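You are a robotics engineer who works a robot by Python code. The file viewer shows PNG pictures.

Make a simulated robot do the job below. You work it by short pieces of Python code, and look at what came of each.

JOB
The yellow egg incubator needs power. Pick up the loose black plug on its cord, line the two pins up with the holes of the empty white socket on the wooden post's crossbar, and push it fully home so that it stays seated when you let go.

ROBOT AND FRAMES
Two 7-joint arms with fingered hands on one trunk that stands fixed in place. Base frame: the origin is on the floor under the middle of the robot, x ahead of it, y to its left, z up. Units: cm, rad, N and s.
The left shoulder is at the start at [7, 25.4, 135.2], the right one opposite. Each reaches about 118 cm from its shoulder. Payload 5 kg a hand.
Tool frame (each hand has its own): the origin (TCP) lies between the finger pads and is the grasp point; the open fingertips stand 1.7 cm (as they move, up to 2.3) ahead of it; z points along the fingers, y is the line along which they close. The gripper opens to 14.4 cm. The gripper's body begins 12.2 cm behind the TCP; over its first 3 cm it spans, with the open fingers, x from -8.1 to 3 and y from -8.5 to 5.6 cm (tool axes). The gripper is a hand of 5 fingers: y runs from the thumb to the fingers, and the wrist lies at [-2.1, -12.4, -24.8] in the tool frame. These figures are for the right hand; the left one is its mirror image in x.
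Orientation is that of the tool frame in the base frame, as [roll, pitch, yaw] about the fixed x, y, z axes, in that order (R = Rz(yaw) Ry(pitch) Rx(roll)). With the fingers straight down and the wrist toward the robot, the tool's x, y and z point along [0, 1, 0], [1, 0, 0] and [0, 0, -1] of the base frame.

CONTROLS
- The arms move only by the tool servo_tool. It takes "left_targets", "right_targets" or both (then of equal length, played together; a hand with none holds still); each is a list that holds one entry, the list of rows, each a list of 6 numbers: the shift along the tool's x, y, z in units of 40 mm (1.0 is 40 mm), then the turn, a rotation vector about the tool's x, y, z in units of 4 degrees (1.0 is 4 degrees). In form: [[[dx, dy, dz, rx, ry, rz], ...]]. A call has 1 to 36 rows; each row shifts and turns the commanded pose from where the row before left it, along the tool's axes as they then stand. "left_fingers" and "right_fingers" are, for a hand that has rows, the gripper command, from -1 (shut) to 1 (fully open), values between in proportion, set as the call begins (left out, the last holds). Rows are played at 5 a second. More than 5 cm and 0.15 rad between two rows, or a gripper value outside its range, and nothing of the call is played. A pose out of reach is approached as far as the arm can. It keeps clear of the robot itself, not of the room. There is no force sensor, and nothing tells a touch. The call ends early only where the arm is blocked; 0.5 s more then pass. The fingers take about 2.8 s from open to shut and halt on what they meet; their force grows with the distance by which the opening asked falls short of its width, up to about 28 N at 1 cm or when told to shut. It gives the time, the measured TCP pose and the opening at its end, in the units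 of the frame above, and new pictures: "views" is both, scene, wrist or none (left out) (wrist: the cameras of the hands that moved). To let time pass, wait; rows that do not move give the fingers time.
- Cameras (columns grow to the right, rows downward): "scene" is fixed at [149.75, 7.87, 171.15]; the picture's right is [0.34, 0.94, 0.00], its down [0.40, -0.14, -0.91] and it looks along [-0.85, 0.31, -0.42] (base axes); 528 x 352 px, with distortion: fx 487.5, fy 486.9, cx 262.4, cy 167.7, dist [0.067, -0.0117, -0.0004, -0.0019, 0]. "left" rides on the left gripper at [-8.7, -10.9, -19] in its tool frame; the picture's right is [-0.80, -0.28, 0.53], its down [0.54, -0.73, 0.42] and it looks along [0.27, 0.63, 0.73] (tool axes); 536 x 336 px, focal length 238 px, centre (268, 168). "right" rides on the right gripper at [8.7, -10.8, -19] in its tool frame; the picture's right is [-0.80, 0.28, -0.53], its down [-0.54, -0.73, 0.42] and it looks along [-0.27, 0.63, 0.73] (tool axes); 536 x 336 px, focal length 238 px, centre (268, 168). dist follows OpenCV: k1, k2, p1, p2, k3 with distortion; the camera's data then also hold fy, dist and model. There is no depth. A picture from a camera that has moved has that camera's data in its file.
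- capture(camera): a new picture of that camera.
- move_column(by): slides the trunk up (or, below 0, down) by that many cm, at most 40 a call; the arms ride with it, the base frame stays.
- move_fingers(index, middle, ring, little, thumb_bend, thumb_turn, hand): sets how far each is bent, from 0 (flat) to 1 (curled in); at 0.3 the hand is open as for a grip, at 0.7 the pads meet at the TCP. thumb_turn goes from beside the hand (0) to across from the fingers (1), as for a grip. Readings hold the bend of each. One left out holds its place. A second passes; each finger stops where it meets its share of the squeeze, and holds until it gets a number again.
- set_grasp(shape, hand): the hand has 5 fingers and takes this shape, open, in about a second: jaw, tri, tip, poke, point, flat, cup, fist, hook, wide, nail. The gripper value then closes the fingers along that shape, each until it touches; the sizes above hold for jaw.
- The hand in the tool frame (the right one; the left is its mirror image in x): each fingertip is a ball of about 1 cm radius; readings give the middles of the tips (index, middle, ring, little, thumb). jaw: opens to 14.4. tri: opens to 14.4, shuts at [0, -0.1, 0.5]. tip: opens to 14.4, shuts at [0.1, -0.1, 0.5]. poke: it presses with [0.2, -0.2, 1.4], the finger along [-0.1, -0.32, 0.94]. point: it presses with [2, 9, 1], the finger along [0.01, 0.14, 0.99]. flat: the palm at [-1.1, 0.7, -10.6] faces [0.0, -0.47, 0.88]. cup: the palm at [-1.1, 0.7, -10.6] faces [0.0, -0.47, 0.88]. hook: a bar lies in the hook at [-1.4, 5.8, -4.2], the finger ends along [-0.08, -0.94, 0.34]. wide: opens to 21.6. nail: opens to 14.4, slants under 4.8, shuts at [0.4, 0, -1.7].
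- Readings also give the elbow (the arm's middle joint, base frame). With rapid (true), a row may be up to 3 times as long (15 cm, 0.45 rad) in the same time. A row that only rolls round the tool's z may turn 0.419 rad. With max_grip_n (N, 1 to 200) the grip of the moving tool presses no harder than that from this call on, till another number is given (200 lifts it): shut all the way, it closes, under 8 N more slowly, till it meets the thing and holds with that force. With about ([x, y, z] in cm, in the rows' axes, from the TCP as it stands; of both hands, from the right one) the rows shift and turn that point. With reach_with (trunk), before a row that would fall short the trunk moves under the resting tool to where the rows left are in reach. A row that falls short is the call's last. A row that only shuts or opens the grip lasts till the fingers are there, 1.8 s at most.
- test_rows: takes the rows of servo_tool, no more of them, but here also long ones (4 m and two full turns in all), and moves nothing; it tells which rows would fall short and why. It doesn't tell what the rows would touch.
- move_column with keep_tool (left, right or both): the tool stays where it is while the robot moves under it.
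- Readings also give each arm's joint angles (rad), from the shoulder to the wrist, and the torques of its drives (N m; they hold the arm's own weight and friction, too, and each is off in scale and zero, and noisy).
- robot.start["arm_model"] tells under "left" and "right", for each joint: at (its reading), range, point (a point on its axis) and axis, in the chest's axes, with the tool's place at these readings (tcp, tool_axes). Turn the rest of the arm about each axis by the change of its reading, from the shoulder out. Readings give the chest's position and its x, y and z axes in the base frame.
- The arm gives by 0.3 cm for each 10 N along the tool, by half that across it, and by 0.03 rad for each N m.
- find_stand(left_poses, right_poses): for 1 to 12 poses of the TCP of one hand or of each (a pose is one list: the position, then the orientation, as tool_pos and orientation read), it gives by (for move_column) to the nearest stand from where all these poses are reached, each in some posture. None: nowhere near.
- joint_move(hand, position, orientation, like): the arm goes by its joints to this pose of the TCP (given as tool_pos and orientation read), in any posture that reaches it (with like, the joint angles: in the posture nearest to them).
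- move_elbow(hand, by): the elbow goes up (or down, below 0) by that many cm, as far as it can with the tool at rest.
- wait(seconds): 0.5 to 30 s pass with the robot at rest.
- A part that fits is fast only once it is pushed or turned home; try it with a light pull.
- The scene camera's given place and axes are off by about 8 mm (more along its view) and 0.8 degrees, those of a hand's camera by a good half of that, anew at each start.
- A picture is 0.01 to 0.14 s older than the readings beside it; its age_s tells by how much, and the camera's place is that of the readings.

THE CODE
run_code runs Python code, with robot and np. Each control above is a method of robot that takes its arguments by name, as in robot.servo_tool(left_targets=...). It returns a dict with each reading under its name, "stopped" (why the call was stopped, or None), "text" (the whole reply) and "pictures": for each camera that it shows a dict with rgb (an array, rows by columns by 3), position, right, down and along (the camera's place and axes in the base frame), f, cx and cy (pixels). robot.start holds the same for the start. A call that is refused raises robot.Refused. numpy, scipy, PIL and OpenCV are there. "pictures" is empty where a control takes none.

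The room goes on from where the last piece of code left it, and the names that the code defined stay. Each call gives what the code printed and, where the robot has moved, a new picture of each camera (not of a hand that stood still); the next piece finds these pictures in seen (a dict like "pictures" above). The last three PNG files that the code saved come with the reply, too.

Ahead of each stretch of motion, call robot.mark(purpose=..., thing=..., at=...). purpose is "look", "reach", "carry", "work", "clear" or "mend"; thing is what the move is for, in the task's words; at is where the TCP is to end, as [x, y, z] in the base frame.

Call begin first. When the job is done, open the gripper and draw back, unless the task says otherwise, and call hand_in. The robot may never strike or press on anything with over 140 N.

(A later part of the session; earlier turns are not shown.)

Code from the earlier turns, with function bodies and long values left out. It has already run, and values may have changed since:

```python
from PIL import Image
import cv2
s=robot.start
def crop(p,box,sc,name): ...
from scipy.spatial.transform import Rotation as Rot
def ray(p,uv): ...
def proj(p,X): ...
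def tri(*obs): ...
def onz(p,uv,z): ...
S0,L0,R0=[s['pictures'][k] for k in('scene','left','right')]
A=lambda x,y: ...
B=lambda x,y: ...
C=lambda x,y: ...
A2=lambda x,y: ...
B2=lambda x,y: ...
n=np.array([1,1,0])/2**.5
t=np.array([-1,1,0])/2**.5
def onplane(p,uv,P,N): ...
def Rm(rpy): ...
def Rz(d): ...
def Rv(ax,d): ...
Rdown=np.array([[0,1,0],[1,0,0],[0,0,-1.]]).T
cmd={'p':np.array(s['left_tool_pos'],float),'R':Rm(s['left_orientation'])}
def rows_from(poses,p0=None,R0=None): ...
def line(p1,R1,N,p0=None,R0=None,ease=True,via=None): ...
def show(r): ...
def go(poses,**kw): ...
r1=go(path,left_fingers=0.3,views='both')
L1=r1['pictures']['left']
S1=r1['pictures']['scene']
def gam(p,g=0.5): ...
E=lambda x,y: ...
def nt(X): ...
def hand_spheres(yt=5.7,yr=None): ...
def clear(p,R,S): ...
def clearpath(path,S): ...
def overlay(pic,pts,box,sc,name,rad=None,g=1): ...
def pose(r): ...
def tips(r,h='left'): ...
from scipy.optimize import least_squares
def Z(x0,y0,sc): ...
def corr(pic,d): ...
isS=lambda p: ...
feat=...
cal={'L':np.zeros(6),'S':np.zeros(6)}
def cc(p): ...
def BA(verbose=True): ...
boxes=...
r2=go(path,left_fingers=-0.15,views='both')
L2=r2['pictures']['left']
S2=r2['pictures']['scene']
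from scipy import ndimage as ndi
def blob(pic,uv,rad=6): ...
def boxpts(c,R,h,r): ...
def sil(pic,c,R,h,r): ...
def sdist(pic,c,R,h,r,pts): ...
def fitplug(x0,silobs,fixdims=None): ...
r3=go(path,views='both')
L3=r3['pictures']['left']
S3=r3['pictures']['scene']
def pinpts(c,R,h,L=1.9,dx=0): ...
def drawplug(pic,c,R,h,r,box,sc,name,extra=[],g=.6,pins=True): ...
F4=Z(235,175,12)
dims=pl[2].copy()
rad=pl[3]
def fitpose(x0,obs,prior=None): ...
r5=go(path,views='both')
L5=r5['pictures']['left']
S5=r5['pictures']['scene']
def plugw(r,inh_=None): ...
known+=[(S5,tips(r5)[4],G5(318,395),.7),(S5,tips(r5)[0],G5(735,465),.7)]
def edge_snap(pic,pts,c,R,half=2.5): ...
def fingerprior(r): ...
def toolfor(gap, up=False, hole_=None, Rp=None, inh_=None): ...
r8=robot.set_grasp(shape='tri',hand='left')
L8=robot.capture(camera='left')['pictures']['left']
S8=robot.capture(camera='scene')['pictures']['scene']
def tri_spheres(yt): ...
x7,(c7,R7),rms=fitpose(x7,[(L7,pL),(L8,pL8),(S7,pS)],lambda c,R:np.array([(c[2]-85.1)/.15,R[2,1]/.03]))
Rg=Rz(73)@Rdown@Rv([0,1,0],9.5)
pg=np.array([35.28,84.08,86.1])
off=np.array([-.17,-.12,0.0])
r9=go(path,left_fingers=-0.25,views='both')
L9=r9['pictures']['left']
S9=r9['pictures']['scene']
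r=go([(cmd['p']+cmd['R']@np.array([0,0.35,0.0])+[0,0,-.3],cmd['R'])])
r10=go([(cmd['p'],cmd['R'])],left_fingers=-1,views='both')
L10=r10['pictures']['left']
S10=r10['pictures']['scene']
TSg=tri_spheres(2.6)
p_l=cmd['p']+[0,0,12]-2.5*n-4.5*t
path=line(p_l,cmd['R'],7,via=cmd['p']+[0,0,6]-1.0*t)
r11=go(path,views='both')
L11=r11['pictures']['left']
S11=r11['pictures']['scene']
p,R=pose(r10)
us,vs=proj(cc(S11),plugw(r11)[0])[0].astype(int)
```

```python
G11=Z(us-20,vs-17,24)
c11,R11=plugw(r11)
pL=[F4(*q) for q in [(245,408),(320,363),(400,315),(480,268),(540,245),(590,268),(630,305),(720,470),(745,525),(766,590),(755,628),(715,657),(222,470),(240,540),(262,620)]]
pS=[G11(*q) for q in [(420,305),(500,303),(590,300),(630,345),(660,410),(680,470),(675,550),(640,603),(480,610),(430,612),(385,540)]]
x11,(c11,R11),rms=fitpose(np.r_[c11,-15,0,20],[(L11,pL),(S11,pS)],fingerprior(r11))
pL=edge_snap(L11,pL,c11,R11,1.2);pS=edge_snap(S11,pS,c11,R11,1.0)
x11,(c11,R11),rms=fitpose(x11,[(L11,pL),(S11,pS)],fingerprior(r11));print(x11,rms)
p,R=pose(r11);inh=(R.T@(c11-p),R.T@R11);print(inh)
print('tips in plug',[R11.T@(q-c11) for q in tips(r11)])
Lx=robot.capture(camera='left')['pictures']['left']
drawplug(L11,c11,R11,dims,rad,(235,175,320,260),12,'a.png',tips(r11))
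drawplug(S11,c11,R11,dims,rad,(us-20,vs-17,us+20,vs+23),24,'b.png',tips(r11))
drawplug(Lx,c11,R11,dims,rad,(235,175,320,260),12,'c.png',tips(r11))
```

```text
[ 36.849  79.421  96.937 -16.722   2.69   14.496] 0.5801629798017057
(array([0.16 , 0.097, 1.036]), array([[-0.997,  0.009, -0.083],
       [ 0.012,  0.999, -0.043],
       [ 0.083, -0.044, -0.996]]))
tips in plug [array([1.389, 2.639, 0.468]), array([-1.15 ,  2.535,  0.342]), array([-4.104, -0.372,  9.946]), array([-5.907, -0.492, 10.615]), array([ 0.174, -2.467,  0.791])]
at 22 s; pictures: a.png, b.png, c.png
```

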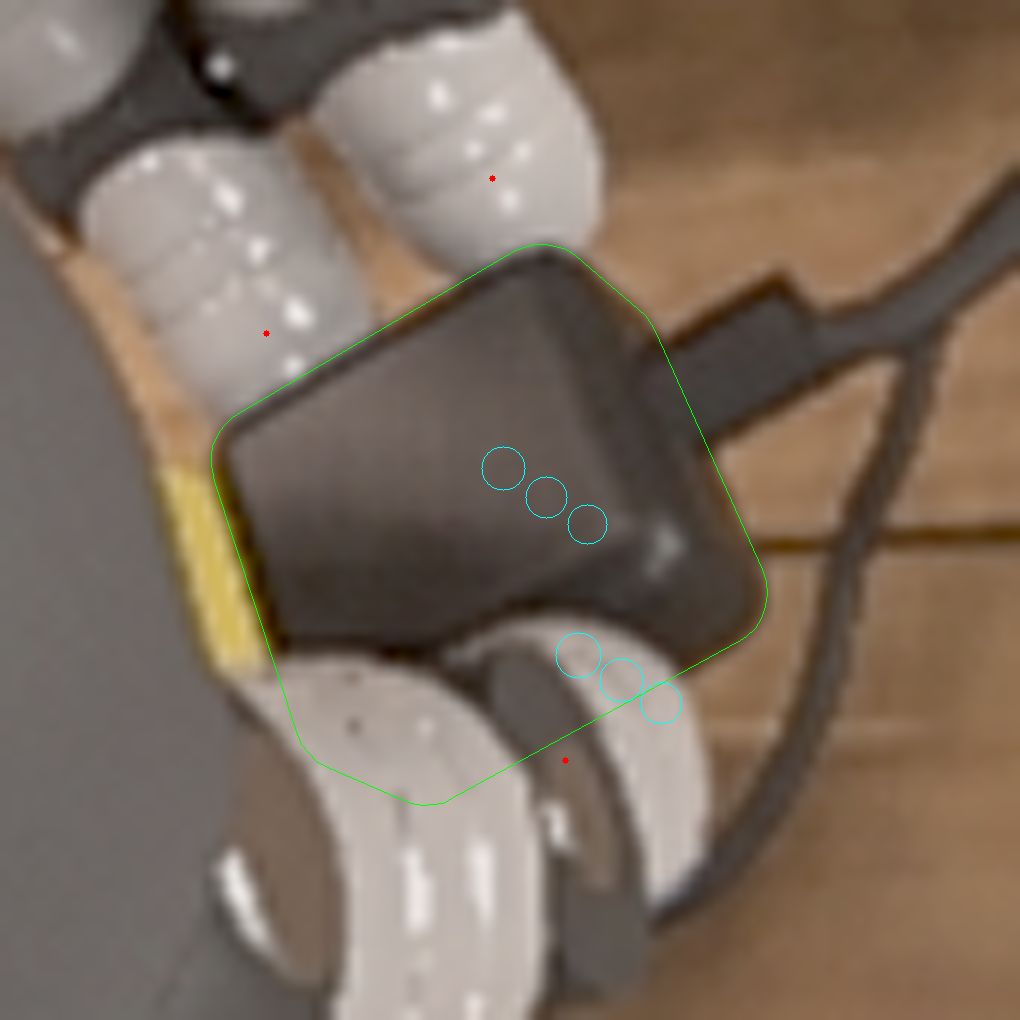

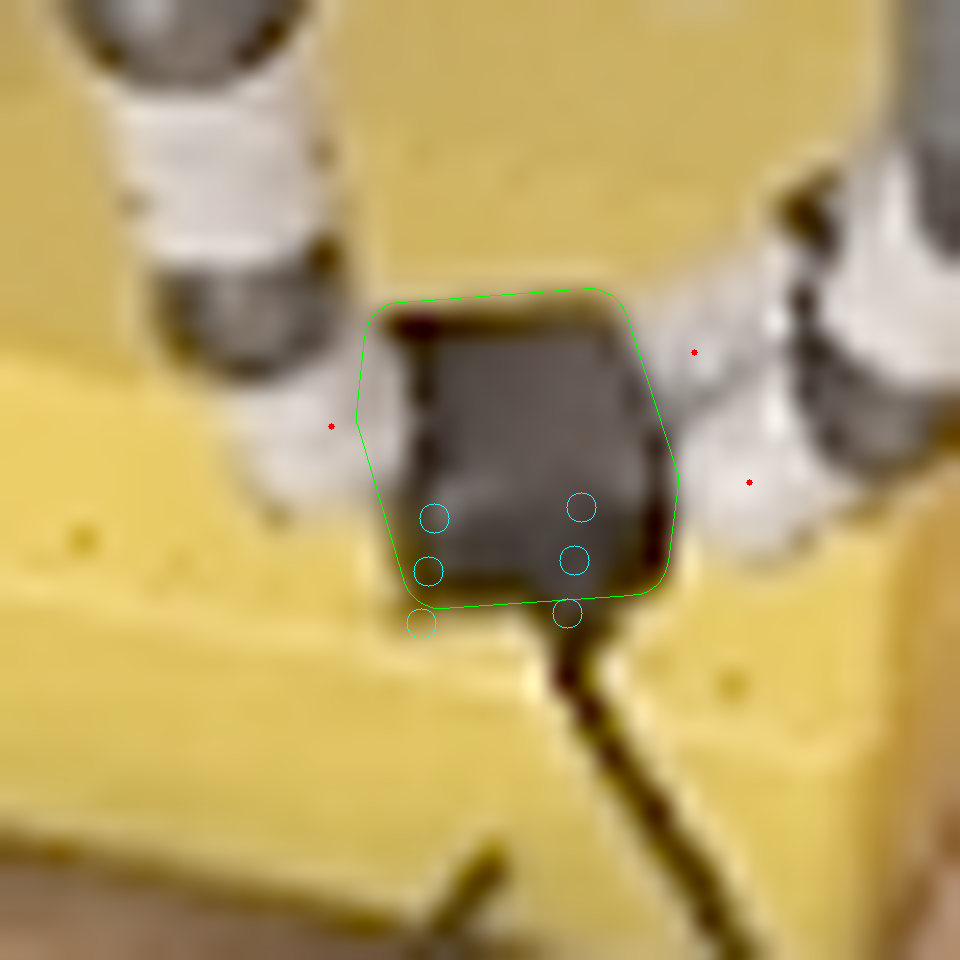

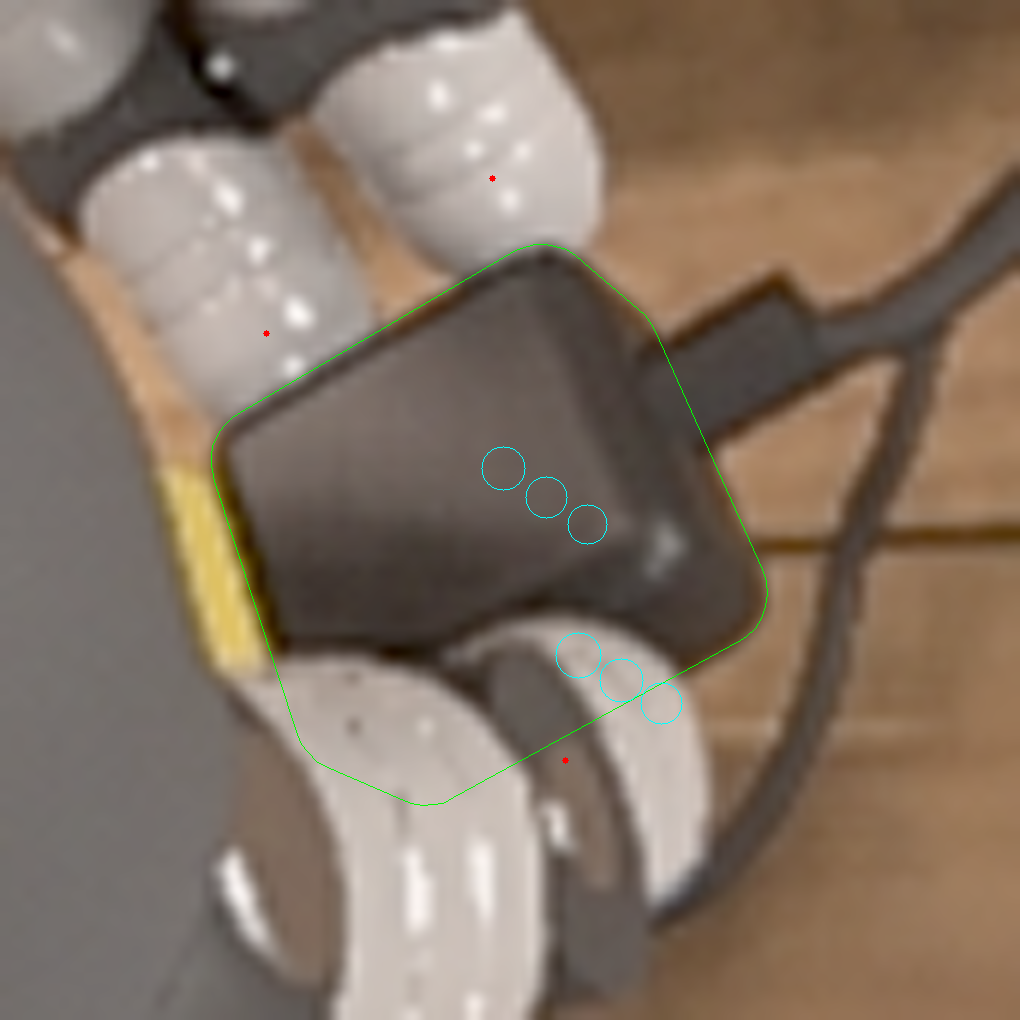

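```python
feat['hR'].append((L11,blob(L11,C(1118,207),7),.3));feat['hL'].append((L11,blob(L11,C(1056,234),7),.3))
feat['pl_bl'].append((L11,C(1022,330),.8));feat['pl_br'].append((L11,C(1275,237),.8));feat['barbot'].append((L11,C(1524,158),.8))
PP=BA(False);hole=(PP['hR']+PP['hL'])/2;print(cal,{k:nt(PP[k]) for k in('hR','hL','pl_bl','pl_br','barbot')})
boxes['plate']=([94.85,15.7,93.7],[96,24,101.9])
ps,Rs=toolfor(5.0)
print(nt(ps),np.degrees(Rot.from_matrix(cmd['R'].T@Rs).magnitude()))
path=line(ps,Rs,21,via=(cmd['p']+ps)/2-2*n+[0,0,1.5])
for i,(p,R) in enumerate(path):
    if i%2==0: print(i,'tcp',nt(p),'wrist',nt(p+R@[2.1,-12.4,-24.8]),'cam',nt(p+R@[-8.7,-10.9,-19]),'cord',nt(R@inh[1][:,0]))
print(clearpath(path,TSg),clear(*toolfor(0),TSg))
print(np.abs(np.array(rows_from(path))[:,3:]).max(),np.linalg.norm(np.array(rows_from(path))[:,3:],axis=1).max()*np.radians(4))
print(robot.test_rows(left_targets=[rows_from(path+[toolfor(0)])])['text'])
```

```text
{'L': array([-0.237,  0.086, -0.795,  0.051,  0.137,  0.131]), 'S': array([-0.177,  0.451,  0.276, -0.136,  0.637,  0.301])} {'hR': array([94.698, 18.784, 98.133]), 'hL': array([94.746, 20.697, 98.102]), 'pl_bl': array([94.813, 23.796, 94.129]), 'pl_br': array([94.797, 15.518, 94.021]), 'barbot': array([95.953,  9.735, 91.96 ])}
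[87.511 19.793 98.044] 130.62316083496484
0 tcp [82.582 29.606 97.884] wrist [ 71.74   21.588 122.202] cam [ 77.417  13.745 114.535] cord [ 0.433 -0.861 -0.268]
2 tcp [82.682 28.905 98.084] wrist [ 69.611  20.076 120.984] cam [ 74.79   12.336 112.873] cord [ 0.346 -0.879 -0.329]
4 tcp [82.869 28.002 98.299] wrist [ 66.947  18.723 119.122] cam [ 71.548  11.259 110.424] cord [ 0.239 -0.878 -0.415]
6 tcp [83.173 26.934 98.491] wrist [ 64.06   18.005 116.607] cam [ 68.098  11.061 107.226] cord [ 0.123 -0.843 -0.523]
8 tcp [83.613 25.755 98.625] wrist [ 61.409  18.295 113.611] cam [ 65.015  12.133 103.533] cord [ 0.016 -0.765 -0.644]
10 tcp [84.187 24.525 98.677] wrist [ 59.476  19.696 110.478] cam [62.875 14.522 99.79 ] cord [-0.065 -0.644 -0.763]
12 tcp [84.871 23.313 98.641] wrist [ 58.585  21.981 107.612] cam [62.037 17.884 96.484] cord [-0.106 -0.494 -0.863]
14 tcp [85.613 22.182 98.529] wrist [ 58.767  24.69  105.329] cam [62.497 21.616 93.963] cord [-0.108 -0.338 -0.935]
16 tcp [86.346 21.191 98.369] wrist [ 59.763  27.323 103.751] cam [63.903 25.107 92.329] cord [-0.081 -0.195 -0.977]
18 tcp [86.999 20.385 98.196] wrist [ 61.141  29.511 102.814] cam [65.715 27.936 91.45 ] cord [-0.04  -0.081 -0.996]
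20 tcp [87.511 19.793 98.044] wrist [ 62.465  31.083 102.339] cam [67.406 29.93  91.079] cord [ 0. -0. -1.]
{'incub': (7.1, 'wrist', 20), 'post': (4.2, 'idx', 0), 'bar': (6.1, 'idx', 0), 'plate': (5.4, 'mid', 20), 'jbox': (6.4, 'idx', 5), 'table': (6.8, 'cam', 20), 'crate': (9.2, 'idx', 20)} {'incub': (6.8, 'wrist'), 'post': (5.3, 'thumb'), 'bar': (1.6, 'mid'), 'plate': (0.4, 'mid'), 'jbox': (3.9, 'mid'), 'table': (6.8, 'cam'), 'crate': (9.5, 'idx')}
1.3638160773458199 0.13946604519145353
every row is in reach
left fingertips at the last pose, as now bent (base frame): [[53.6, 77.8, 97.0], [53.6, 78.0, 99.5], [44.8, 73.2, 102.5], [44.3, 72.8, 104.3], [49.8, 81.2, 98.2]]
at 22 s; pictures: scene
```

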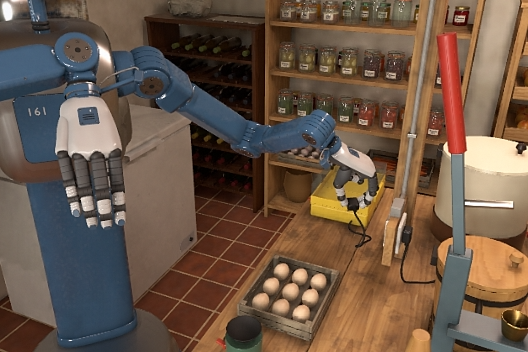

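```python
robot.mark(purpose='carry',thing='loose black plug',at=[float(x) for x in ps])
r12=go(path,left_fingers=-1,views='both')
L12=r12['pictures']['left'];S12=r12['pictures']['scene']
drawplug(L12,*plugw(r12),dims,rad,(235,165,345,260),10,'a.png',tips(r12)+[PP['hR'],PP['hL']])
us,vs=proj(cc(S12),plugw(r12)[0])[0].astype(int);print(us,vs)
drawplug(S12,*plugw(r12),dims,rad,(us-20,vs-22,us+30,vs+23),20,'b.png',tips(r12)+[PP['hR'],PP['hL']])
crop(gam(L12,.8),(0,0,536,336),3,'c.png')
```

```text
stopped None t 27.3 pos [47.64 75.76 98.25] err [-0.244 -0.115  0.206] rot err deg [-0.143  0.188  0.286]
  left_opening 3.16
  left_bend [0.61, 0.61, 1.0, 1.0, 0.62, 1.0]
  left_fingertips [[-1.33, 2.72, 0.48], [1.17, 2.57, 0.46], [3.61, -0.68, -9.39], [5.16, -0.92, -10.0], [-0.1, -2.4, 0.37]]
  left_joint angles [-0.819, 0.56, 0.698, 2.026, -1.157, 0.08, 0.466]
  left_joint torques [-1.83, 21.84, 14.14, 13.28, 0.27, -1.32, 0.19]
  left_elbow [-19.25, 52.24, 107.04]
364 219
at 27 s; pictures: scene, left, a.png, b.png, c.png
```

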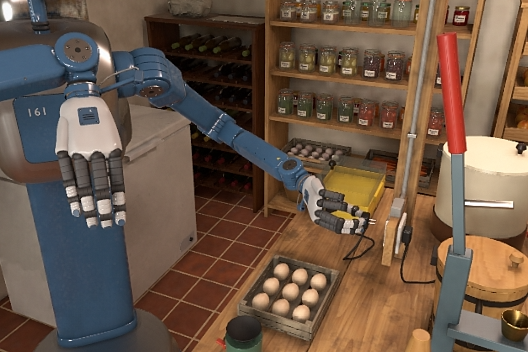

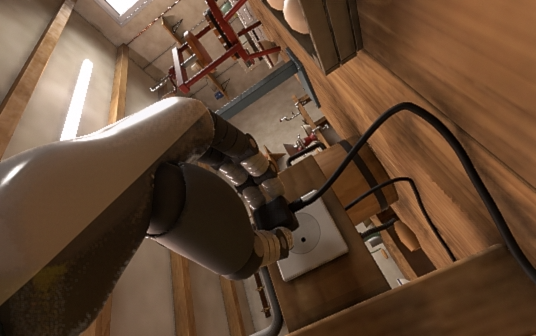

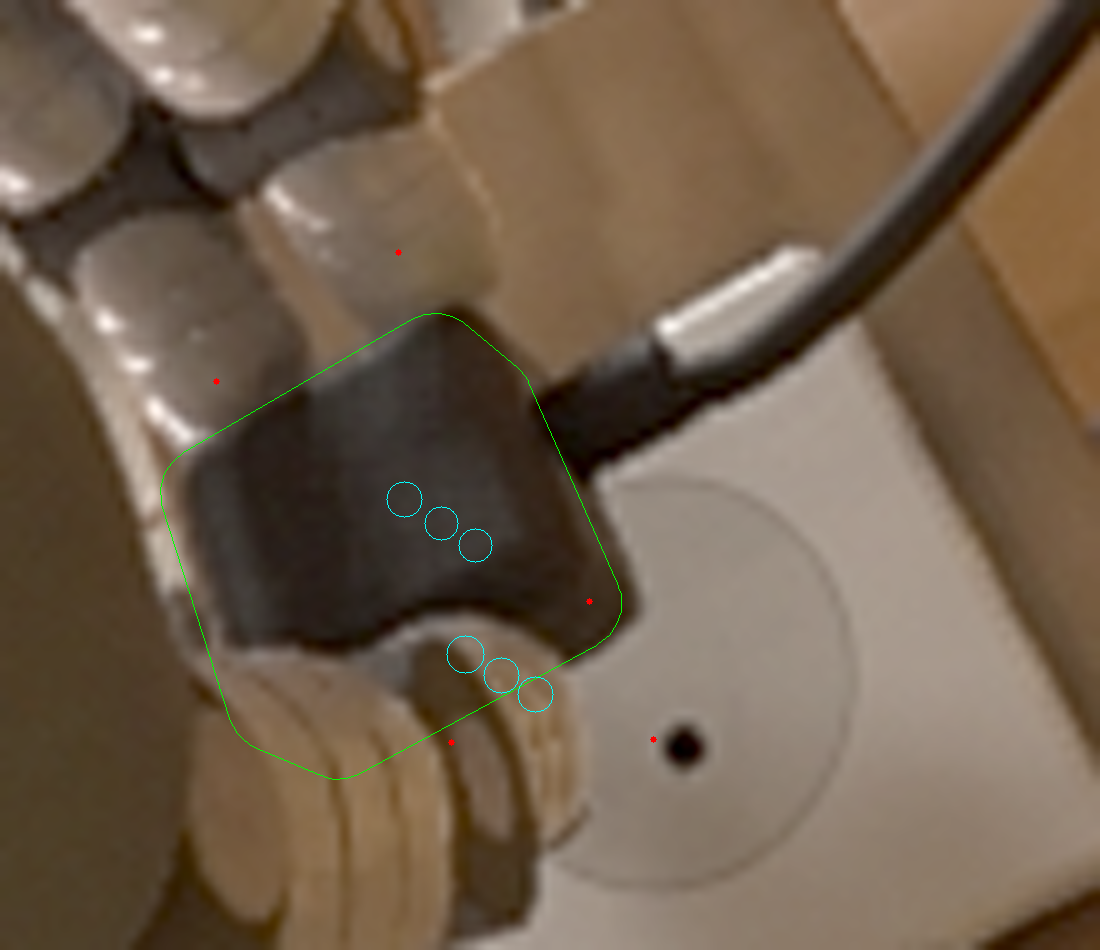

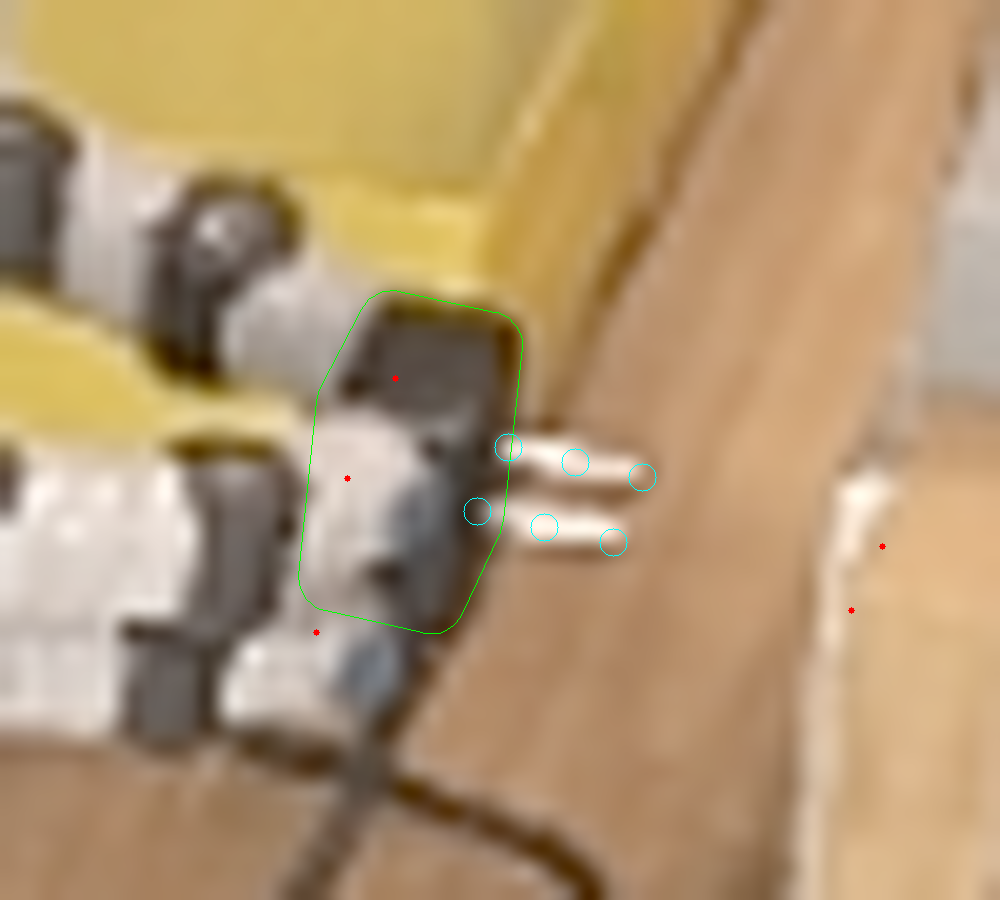

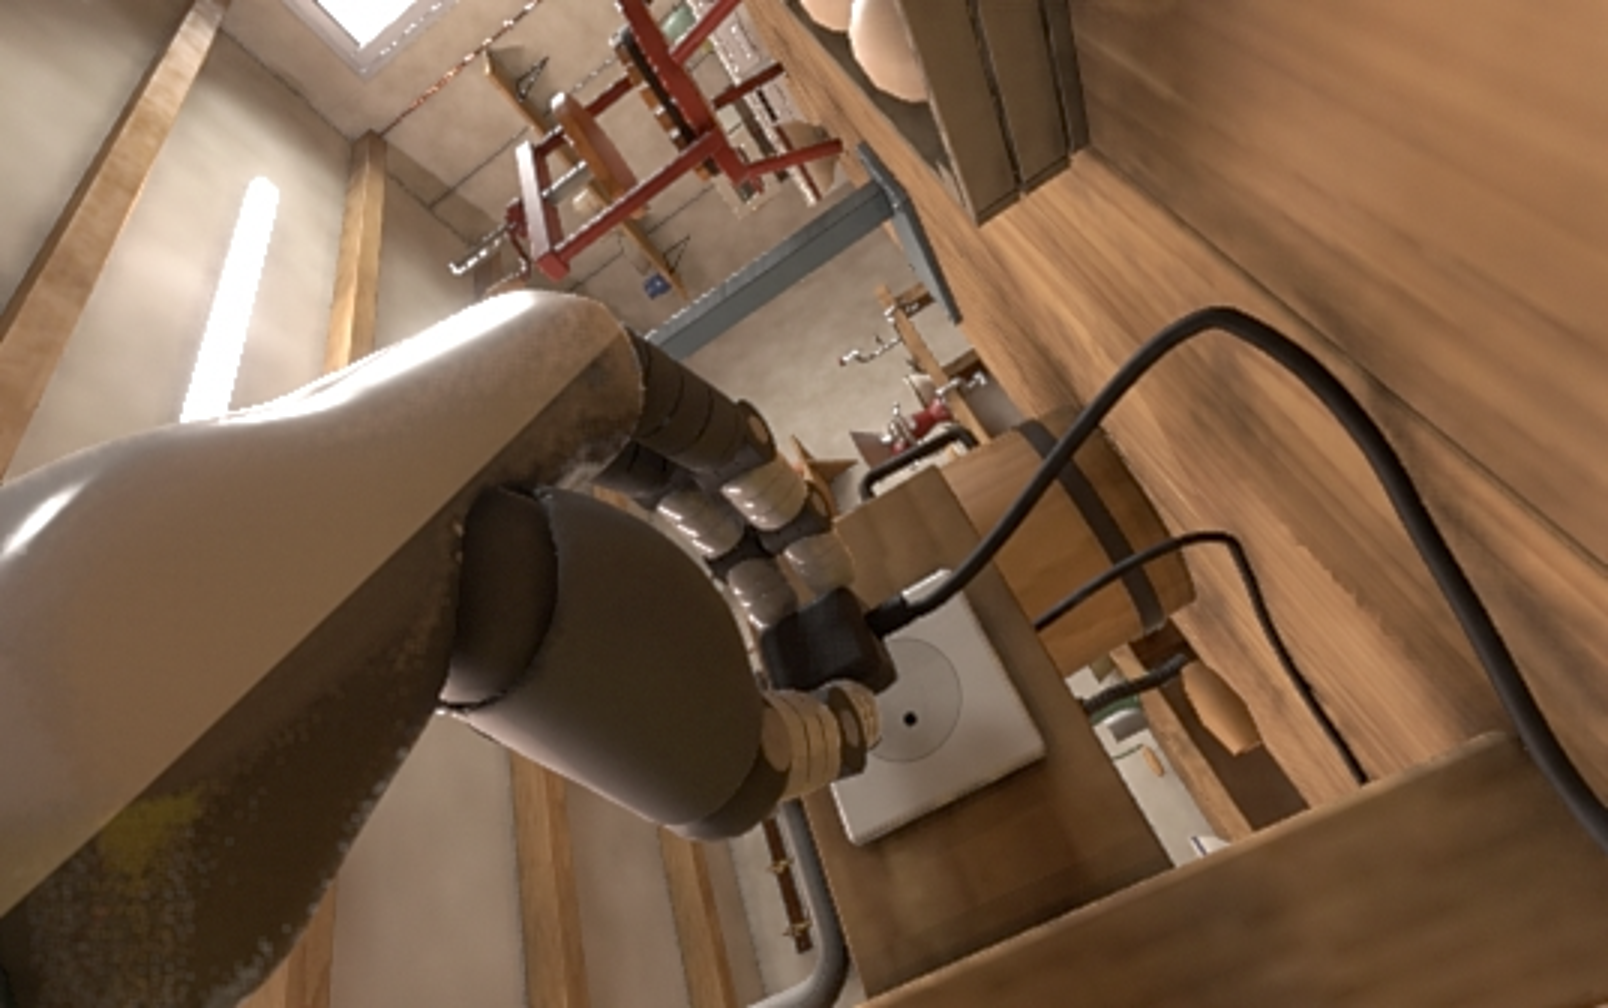

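```python
frames={0:(s,L0,S0),1:(r1,L1,S1),2:(r2,L2,S2),3:(r3,L3,S3),5:(r5,L5,S5),8:(r8,L8,S8),9:(r9,L9,S9),11:(r11,L11,S11),12:(r12,L12,S12)}
for k,(r,L,S) in frames.items():
    p,R=pose(r);M=np.stack([L['right'],L['down'],L['along']],1)
    if k==0:M0=R.T@M
    print(k,R.T@(L['position']-p),np.degrees(Rot.from_matrix(M0.T@R.T@M).as_rotvec()))
crop(gam(S12,.8),(355,195,415,275),13,'a.png')
crop(gam(L12,.7),(265,180,360,290),9,'b.png')
crop(S12,(358,208,392,232),28,'c.png')
```

```text
0 [ -8.639 -10.883 -19.013] [-0.  0.  0.]
1 [ -8.724 -10.719 -19.01 ] [-0.102 -0.137  0.159]
2 [ -8.732 -10.835 -19.026] [-0.111 -0.217  0.088]
3 [ -8.718 -10.759 -19.101] [-0.045 -0.099  0.025]
5 [ -8.637 -10.742 -18.889] [ 0.073 -0.167 -0.002]
8 [ -8.916 -10.793 -18.978] [ 0.051 -0.114  0.09 ]
9 [ -8.797 -10.66  -18.986] [0.057 0.005 0.076]
11 [ -8.611 -10.83  -18.988] [0.015 0.004 0.248]
12 [ -8.819 -10.787 -18.736] [-0.054 -0.215  0.034]
at 27 s; pictures: a.png, b.png, c.png
```

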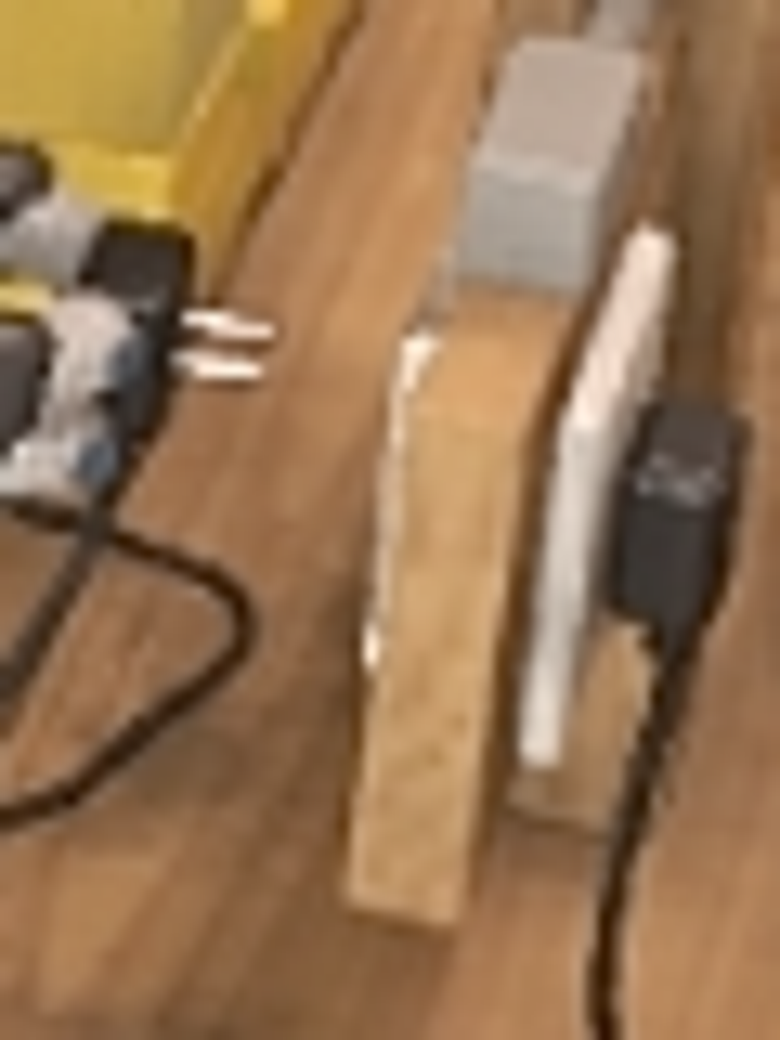

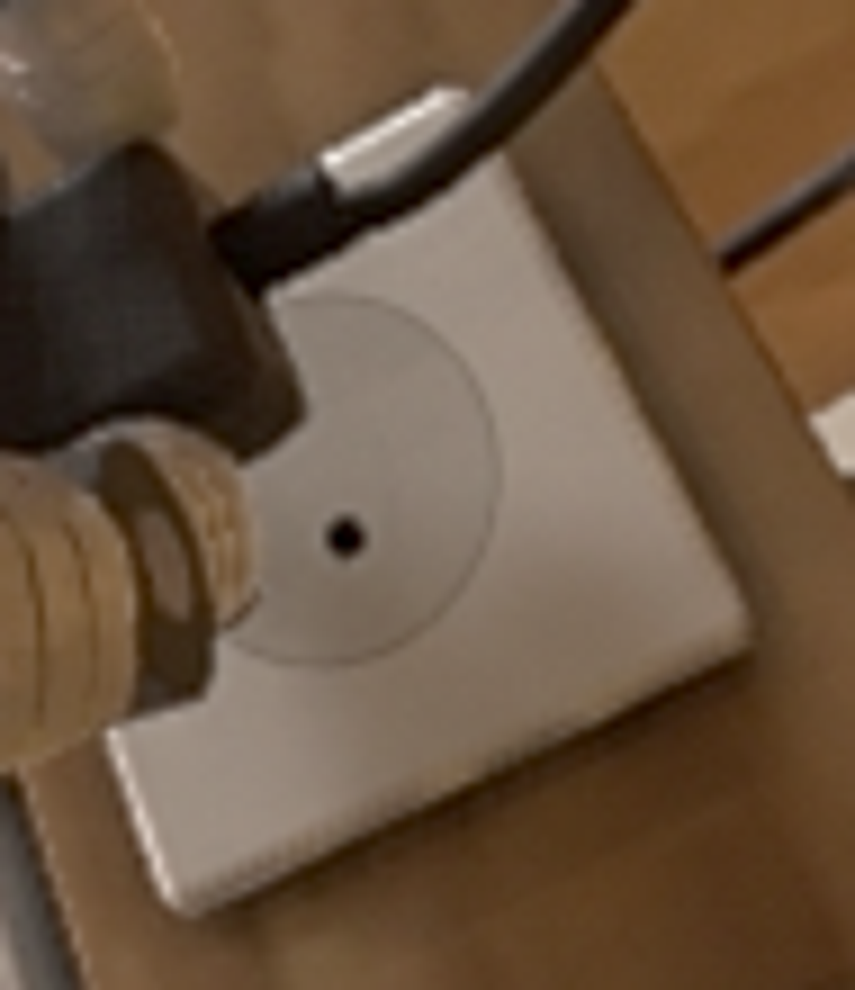

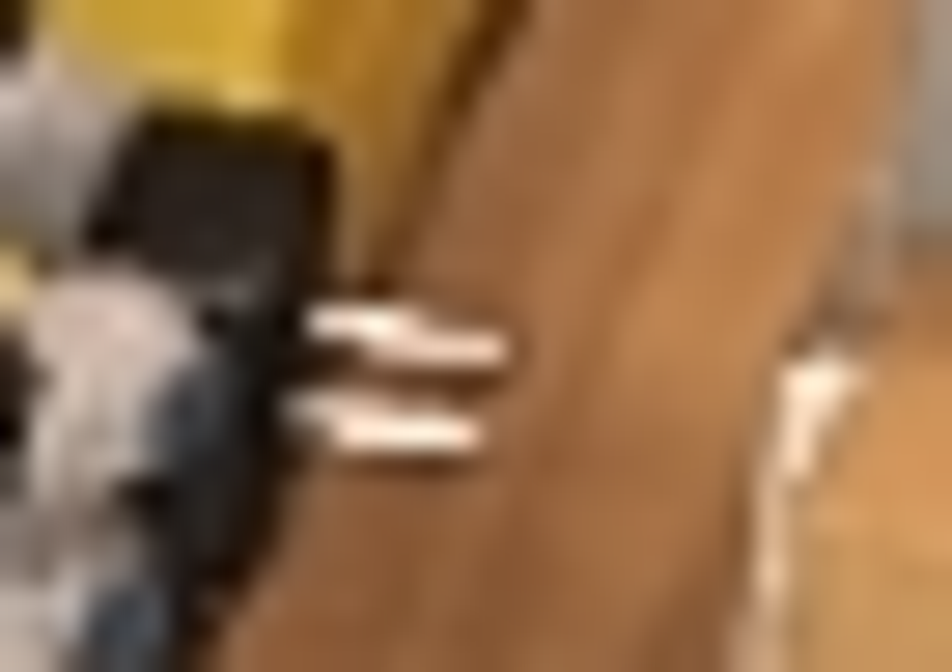

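```python
mp=np.mean([pose(r)[1].T@(L['position']-pose(r)[0]) for r,L,S in frames.values()],0)
mR=Rot.from_matrix([pose(r)[1].T@np.stack([L['right'],L['down'],L['along']],1) for r,L,S in frames.values()]).mean().as_matrix()
def meanpose(r,L):
    p,R=pose(r);M=np.stack([L['right'],L['down'],L['along']],1);R2=M@mR.T
    Ra=Rot.from_matrix([R,R2]).mean().as_matrix();return (p+L['position']-Ra@mp)/2,Ra
def camfrom(p,R,d,L):
    q=dict(L);q['position']=p+R@mp;q['right'],q['down'],q['along']=(R@mR).T;return corr(q,d)
def sockR(yaw): return Rz(yaw)@np.stack([[0,0,-1.],-t,-n],1)   # plug-like frame: x down, y=-t, z out of the face
def ringpts(L,hL_uv,O,rho,angs,half=3.5):
    # dark ridge of the ring, searched round the prediction
    q=cc(L);Rs_=sockR(0);sh=np.array(hL_uv)-proj(q,O-.95*Rs_[:,1])[0]
    g=L['rgb'].astype(float).mean(2);out=[]
    for a in np.radians(angs):
        e=Rs_[:,0]*np.cos(a)+Rs_[:,1]*np.sin(a);tn=-Rs_[:,0]*np.sin(a)+Rs_[:,1]*np.cos(a)
        u0=proj(q,O+rho*e)[0]+sh;tt=proj(q,O+rho*e+.01*tn)[0]+sh-u0;tt/=np.linalg.norm(tt);nn=np.array([tt[1],-tt[0]])
        ss=np.arange(-half,half+.01,.05)
        pr=np.mean([ndi.map_coordinates(g,[u0[1]+ss*nn[1]+k*tt[1],u0[0]+ss*nn[0]+k*tt[0]],order=3) for k in(-1,-.5,0,.5,1)],0)
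        d2=ndi.gaussian_filter1d(pr,12,order=2,mode='nearest');i=np.argmax(d2[15:-15])+15
        out.append(u0+nn*ss[i])
    return np.array(out)
Fb=Z(265,180,9)
h12=blob(L12,Fb(345,537),6)
print([np.linalg.norm(onplane(cc(L2),C(*q),hole,n)-onplane(cc(L2),C(1387,140),hole,n)) for q in [(1565,60),(1243,190),(1330,233),(1480,14)]])
hobs={k:{} for k in frames}
for nm in('hR','hL'):
    for p_,uv,_ in feat[nm]:
        for k,(r,L,S) in frames.items():
            if p_ is L:hobs[k][nm]=uv
hobs[12]['hL']=h12
ring={k:ringpts(frames[k][1],hobs[k]['hL'],hole,2.38,np.arange(0,360,15),2.5) for k in(1,2,5,11)}
ring[12]=ringpts(L12,h12,hole,2.38,np.arange(-130,50,10),2.5)
def dots(pic,uvs,box,sc,name,g=.7):
    im=cv2.resize(gam(pic,g)[box[1]:box[3],box[0]:box[2]],None,fx=sc,fy=sc,interpolation=cv2.INTER_CUBIC)
    for uv in uvs: cv2.circle(im,tuple(int(z) for z in (np.array(uv)-box[:2]+.5)*sc),2,(0,255,0),-1)
    Image.fromarray(im).save(name)
F12=Z(235,165,10)
pL12=[F12(*q) for q in [(215,437),(300,392),(370,350),(410,322),(445,305),(485,325),(520,368),(600,500),(622,550),(640,600),(630,630),(590,655),(187,490),(200,560),(215,615)]]
c12,R12=plugw(r12)
pL12=edge_snap(L12,pL12,c12,R12,1.2)
dots(L12,list(ring[12])+[h12]+list(pL12)+list(pL),(245,185,335,265),12,'a.png')
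dots(L2,list(ring[2]),(400,0,536,90),7,'b.png')
dots(L11,list(ring[11]),(325,40,405,100),12,'c.png')
```

```text
[np.float64(2.5368155609356755), np.float64(2.5300276175165095), np.float64(2.514253861213951), np.float64(2.4809506948992386)]
at 27 s; pictures: a.png, b.png, c.png
```

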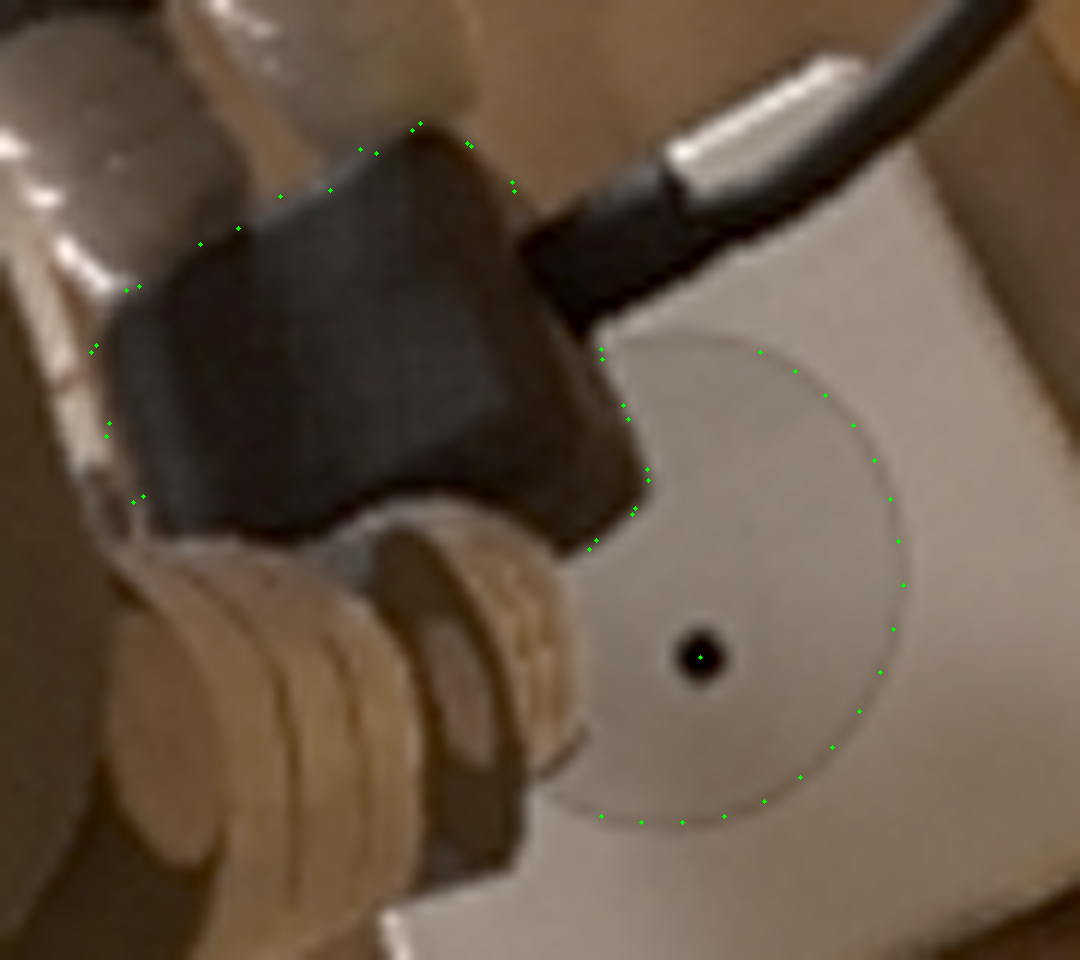

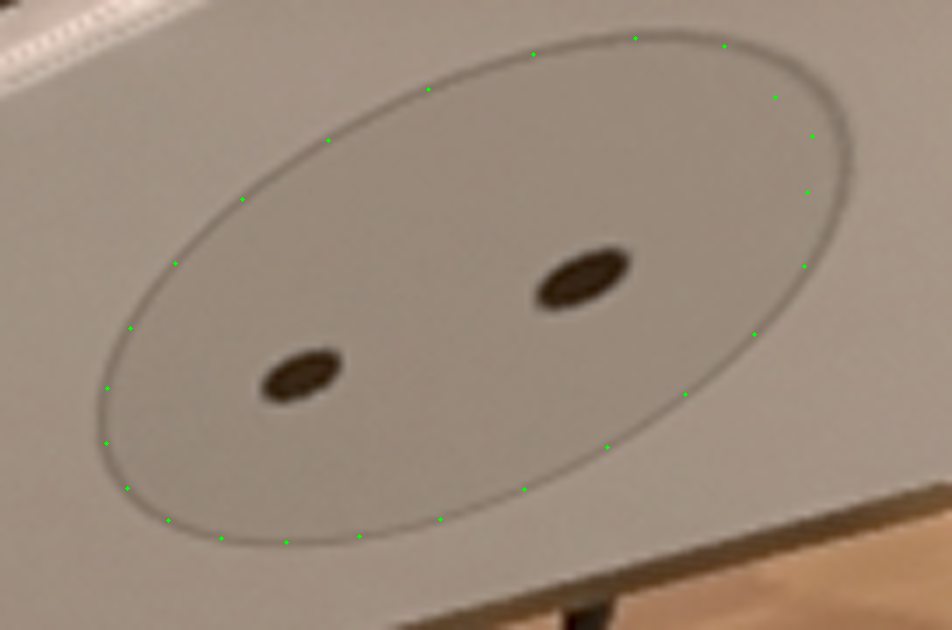

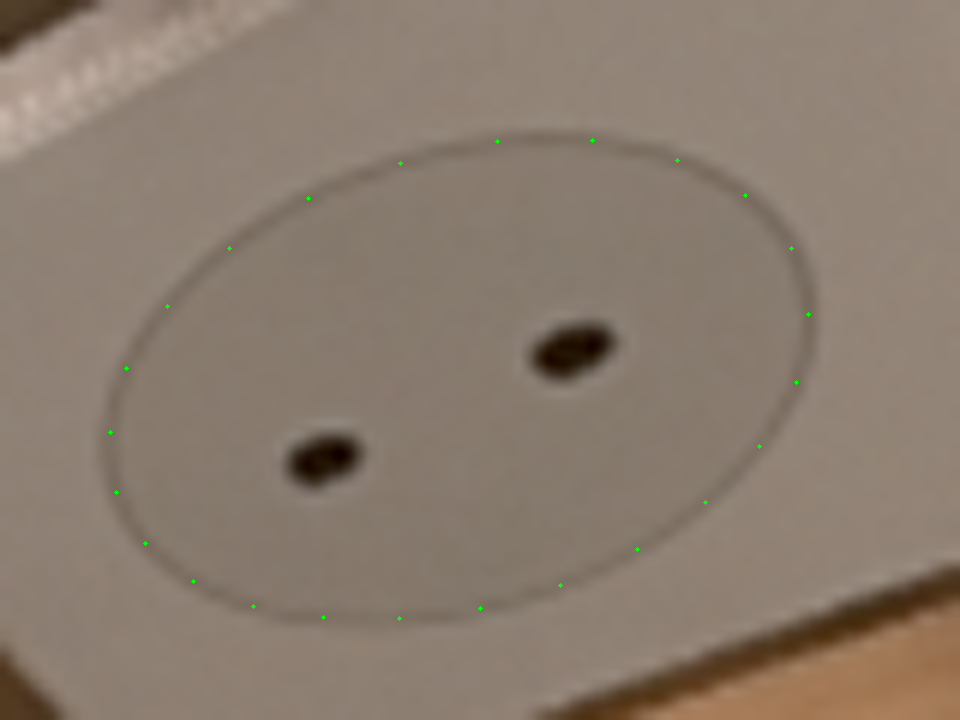

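```python
ring={k:ringpts(frames[k][1],hobs[k]['hL'],hole,2.5,np.arange(0,360,15),2.5) for k in(1,2,5,11)}
ring[12]=ringpts(L12,h12,hole,2.5,np.arange(-130,50,10),2.5)
def fidx(pic):
    for k,(r,L,S) in frames.items():
        if pic is L:return k
    return None
Fa=Z(355,195,13);Fc=Z(358,208,28)
feat2={k:list(v) for k,v in feat.items() if k not in('hR','hL','postR','postL','pl_bl','pl_br','pl_tr')}
feat2['barbot'].append((L12,C(937,465),.7));feat2['bartop'].append((L12,F12(428,92),.7))
feat2['barbot'][2]=(S0,Fa(346,906),.5)
# plate corners in socket frame (x down,y=-t,z out), outline features with loose weight
platec=[('pl_bl',(1,-1)),('pl_br',(1,1)),('pl_tr',(-1,1))]
plobs={k:list(feat[k]) for k,_ in platec}
plobs['pl_bl'].append((L12,Fb(752,630),1))
plobs['pl_br']=[o for o in plobs['pl_br'] if not isS(o[0])]+[(S0,Fa(367,668),.6)]
plobs['pl_tr']=[o for o in plobs['pl_tr'] if not isS(o[0])]+[(S0,Fa(402,392),1.0)]
pS12=[Z(us-20,vs-22,20)(*q) for q in [(400,292),(450,300),(500,312),(522,345),(515,400),(365,325),(345,365),(490,560),(465,605)]]
# pin observations in the scene camera: (frame, side, along, uv)
pinobs=[(12,-1,Fc(508,358),Fc(320,328)),(12,1,Fc(484,444),Fc(310,414))]
plugobs={11:(pL,pS),12:(pL12,pS12)}
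tipobs=[]
for pic,X,uv,sg in known:
    hit=False
    for k,(r,L,S) in frames.items():
        if pic is L or pic is S:
            for j,T_ in enumerate(tips(r)):
                if np.allclose(T_,X):tipobs.append((k,pic is S,j,uv,sg));hit=True
    if not hit: tipobs.append((None,True,X,uv,sg))
def rv(x): return Rot.from_rotvec(np.radians(x)).as_matrix()
def BA2(groups,x_init=None):
    ks=list(frames);names=list(feat2);MP={k:meanpose(frames[k][0],frames[k][1]) for k in ks}
    blocks={'L':cal['L'],'S':cal['S'],'O':hole,'yaw':[0.],'rho':[2.5],'a':[4.1],'dims':dims,'pl':[1.9]}
    for k in ks:blocks['f%d'%k]=np.zeros(6)
    for k in names:blocks[k]=tri(*[(cc(p),uv) for p,uv,_ in feat2[k]])[0]
    for g in set(groups.values()):blocks['ih%d'%g]=np.r_[inh[0],0,0,0]
    if x_init:
        for k in blocks:
            if k in x_init and not k.startswith('ih'):blocks[k]=x_init[k]
    idx={};i=0
    for k,v_ in blocks.items():idx[k]=slice(i,i+len(v_));i+=len(v_)
    x0=np.concatenate([np.array(v_,float) for v_ in blocks.values()]);R_in=inh[1].copy()
    def state(x):
        b={k:x[s_] for k,s_ in idx.items()}
        TP={k:(MP[k][0]+b['f%d'%k][:3],rv(b['f%d'%k][3:])@MP[k][1]) for k in ks}
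        CL={k:camfrom(*TP[k],b['L'],frames[k][1]) for k in ks};CS=corr(S0,b['S'])
        IH={g:(b['ih%d'%g][:3],R_in@rv(b['ih%d'%g][3:])) for g in set(groups.values())}
        return b,TP,CL,CS,IH
    def res(x,parts=False):
        b,TP,CL,CS,IH=state(x);o={}
        cam=lambda p:CS if isS(p) else CL[fidx(p)]
        o['prior']=[b['L'][:3]/.3,b['L'][3:]/.3,b['S'][:3]/np.array([.5,.5,.9]),b['S'][3:]/.5,b['yaw']/2,(b['dims']-dims)/.04,(b['pl']-1.9)/.1]
        o['frames']=[b['f%d'%k]/np.array([.06]*3+[.08]*3) for k in ks]
        o['tips']=[]
        for k,sc_,j,uv,sg in tipobs:
            X=j if k is None else TP[k][0]+TP[k][1]@np.array(frames[k][0]['left_fingertips'][j])
            o['tips'].append((proj(CS if sc_ else CL[k],X)[0]-uv)/sg)
        o['feat']=[(proj(cam(p),b[k])[0]-uv)/sg for k in names for p,uv,sg in feat2[k]]
        Rs_=sockR(b['yaw'][0]);O=b['O']
        o['plate']=[(proj(cam(p),O+Rs_@np.array([sx*b['a'][0],sy*b['a'][0],-.1]))[0]-uv)/(sg*1.3) for k,(sx,sy) in platec for p,uv,sg in plobs[k]]
        o['holes']=[(proj(CL[k],O+Rs_[:,1]*(.95 if nm=='hR' else -.95))[0]-uv)/.25 for k in hobs for nm,uv in hobs[k].items()]
        o['ring']=[]
        for k,pts in ring.items():
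            q=CL[k];d=q['right']*((pts[:,:1]-q['cx'])/q['f'])+q['down']*((pts[:,1:]-q['cy'])/q['f'])+q['along']
            X=q['position']+d*(((O-q['position'])@Rs_[:,2])/(d@Rs_[:,2]))[:,None]
            o['ring'].append((np.linalg.norm(X-O,axis=1)-b['rho'][0])/.05)
        o['silL']=[];o['silS']=[];o['fing']=[];o['pins']=[]
        for k,(a_,b_) in plugobs.items():
            ih=IH[groups[k]];c=TP[k][0]+TP[k][1]@ih[0];R=TP[k][1]@ih[1]
            if len(a_):o['silL'].append(sdist(CL[k],c,R,b['dims'],rad,a_)/.5)
            if len(b_):o['silS'].append(sdist(CS,c,R,b['dims'],rad,b_)/.7)
            y=[(ih[1].T@(np.array(q)-ih[0]))[1] for q in frames[k][0]['left_fingertips']]
            o['fing'].append(np.array([y[0]-y[1],(y[0]+y[1])/2+y[4]])/.18)
        for k,sd,tip,base in pinobs:
            ih=IH[groups[k]];c=TP[k][0]+TP[k][1]@ih[0];R=TP[k][1]@ih[1]
            a_=proj(CS,c+R@np.array([0,sd*.95,-b['dims'][2]-b['pl'][0]]))[0];b_=proj(CS,c+R@np.array([0,sd*.95,-b['dims'][2]]))[0]
            e=(a_-b_)/np.linalg.norm(a_-b_);e2=np.array([-e[1],e[0]])
            if tip is not None:o['pins'].append((a_-tip)/.35)
            if base is not None:o['pins'].append([((np.array(base)-b_)@e2)/.35])
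        o={k:np.concatenate(v_) for k,v_ in o.items() if len(v_)}
        return o if parts else np.concatenate(list(o.values()))
    so=least_squares(res,x0,loss='soft_l1',f_scale=1.5,x_scale='jac',max_nfev=40)
    print({k:round(float(np.sqrt(np.mean(v_**2))),2) for k,v_ in res(so.x,True).items()})
    def rel(x,k):
        b,TP,CL,CS,IH=state(x);ih=IH[groups[k]];c=TP[k][0]+TP[k][1]@ih[0];R=TP[k][1]@ih[1];Rs_=sockR(b['yaw'][0])
        tip=c-R[:,2]*(b['dims'][2]+b['pl'][0])
        return np.r_[Rs_.T@(tip-b['O']),np.degrees(Rot.from_matrix(Rs_.T@R).as_rotvec())]
    k=max(groups);cov=np.linalg.pinv(so.jac.T@so.jac);J=np.array([(rel(so.x+1e-4*e,k)-rel(so.x,k))/1e-4 for e in np.eye(len(x0))]).T
    print('pin tips rel. socket (down,-t,out | rot)',rel(so.x,k),'+-',np.sqrt(np.diag(J@cov@J.T)))
    return state(so.x)
import time;t0=time.time()
b,TP,CL,CS,IH=BA2({11:0,12:0});print(time.time()-t0)
print({k:b[k] for k in('L','S','O','yaw','rho','a','dims','pl','f12')},nt(b['O']),IH)
```

```text
{'prior': 0.6, 'frames': 0.45, 'tips': 0.5, 'feat': 5.0, 'plate': 0.89, 'holes': 0.27, 'ring': 0.27, 'silL': 0.76, 'silS': 0.39, 'fing': 0.31, 'pins': 0.33}
pin tips rel. socket (down,-t,out | rot) [-0.435  0.025  3.215 -3.492  1.155  1.059] +- [0.088 0.142 0.099 2.342 1.619 0.974]
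28.04960536956787
{'L': array([-0.177,  0.043, -0.387, -0.409, -0.   , -0.136]), 'S': array([ 0.145,  0.249,  0.04 , -0.233,  0.507,  0.12 ]), 'O': array([52.833, 81.141, 97.927]), 'yaw': array([-0.054]), 'rho': array([2.45]), 'a': array([4.092]), 'dims': array([1.922, 1.694, 1.15 ]), 'pl': array([1.913]), 'f12': array([-0.011, -0.01 ,  0.047, -0.009, -0.013, -0.009])} [94.734 20.016 97.927] {0: (array([0.144, 0.138, 1.098]), array([[-0.994,  0.032, -0.105],
       [ 0.031,  0.999,  0.013],
       [ 0.106,  0.01 , -0.994]]))}
at 27 s; pictures: none, as the robot has not moved
```

```python
for k in feat2:
    print(k,nt(b[k]),[(fidx(p) if not isS(p) else 'S',np.round(proj(CS if isS(p) else CL[fidx(p)],b[k])[0]-uv,1).tolist()) for p,uv,sg in feat2[k]])
Rs_=sockR(b['yaw'][0])
for k,(sx,sy) in platec:
    print(k,[(fidx(p) if not isS(p) else 'S',np.round(proj(CS if isS(p) else CL[fidx(p)],b['O']+Rs_@np.array([sx*b['a'][0],sy*b['a'][0],-.1]))[0]-uv,1).tolist()) for p,uv,sg in plobs[k]])
dots(L12,proj(CL[12],[b['barbot'],b['bartop']]),(260,140,340,200),12,'a.png')
dots(S12,proj(CS,[b['barbot'],b['bartop']]+[b['O']+Rs_@np.array([sx*4.1,4.1,-.1]) for sx in(-1,1)]),(372,212,402,272),17,'b.png')
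```

```text
barbot [95.997 10.141 91.919] [(1, [0.6, -0.3]), (0, [0.0, -0.0]), ('S', [0.2, -0.1]), (11, [-0.7, -0.1]), (12, [-0.0, -0.6])]
bartop [97.711  8.818 98.411] [(0, [6.7, 0.8]), ('S', [1.7, 22.0]), (12, [-1.2, 0.5])]
crate [84.8    9.876 86.236] [(1, [0.3, 0.1]), (0, [-0.7, 0.4]), ('S', [-0.0, 0.0])]
crate2 [ 65.081 -13.737  86.62 ] [('S', [0.4, 0.1]), (0, [0.3, -0.1])]
crate3 [65.022  9.854 85.763] [('S', [-1.0, -0.0]), (0, [-0.6, 0.1])]
egg [74.906 -2.091 84.907] [('S', [0.0, -0.0]), (0, [0.0, -0.0])]
egg2 [80.461  4.791 84.964] [('S', [0.0, -0.2]), (0, [0.1, -0.7]), (1, [-0.3, 0.4])]
inc [84.759 41.97  90.003] [(1, [-0.1, -0.1]), ('S', [-0.2, 0.2])]
pl_bl [(1, [-0.5, 0.4]), (2, [-0.5, 0.9]), (3, [-0.5, 0.1]), (5, [-1.1, 0.1]), (11, [-0.3, 0.2]), (12, [-0.7, -0.3])]
pl_br [(1, [-0.4, 0.7]), (0, [0.3, 0.4]), (5, [-1.5, -0.1]), (11, [-1.0, 0.8]), ('S', [-0.5, -0.2])]
pl_tr [(1, [0.8, -0.1]), (0, [1.0, 0.8]), ('S', [0.0, -4.4])]
at 27 s; pictures: a.png, b.png
```

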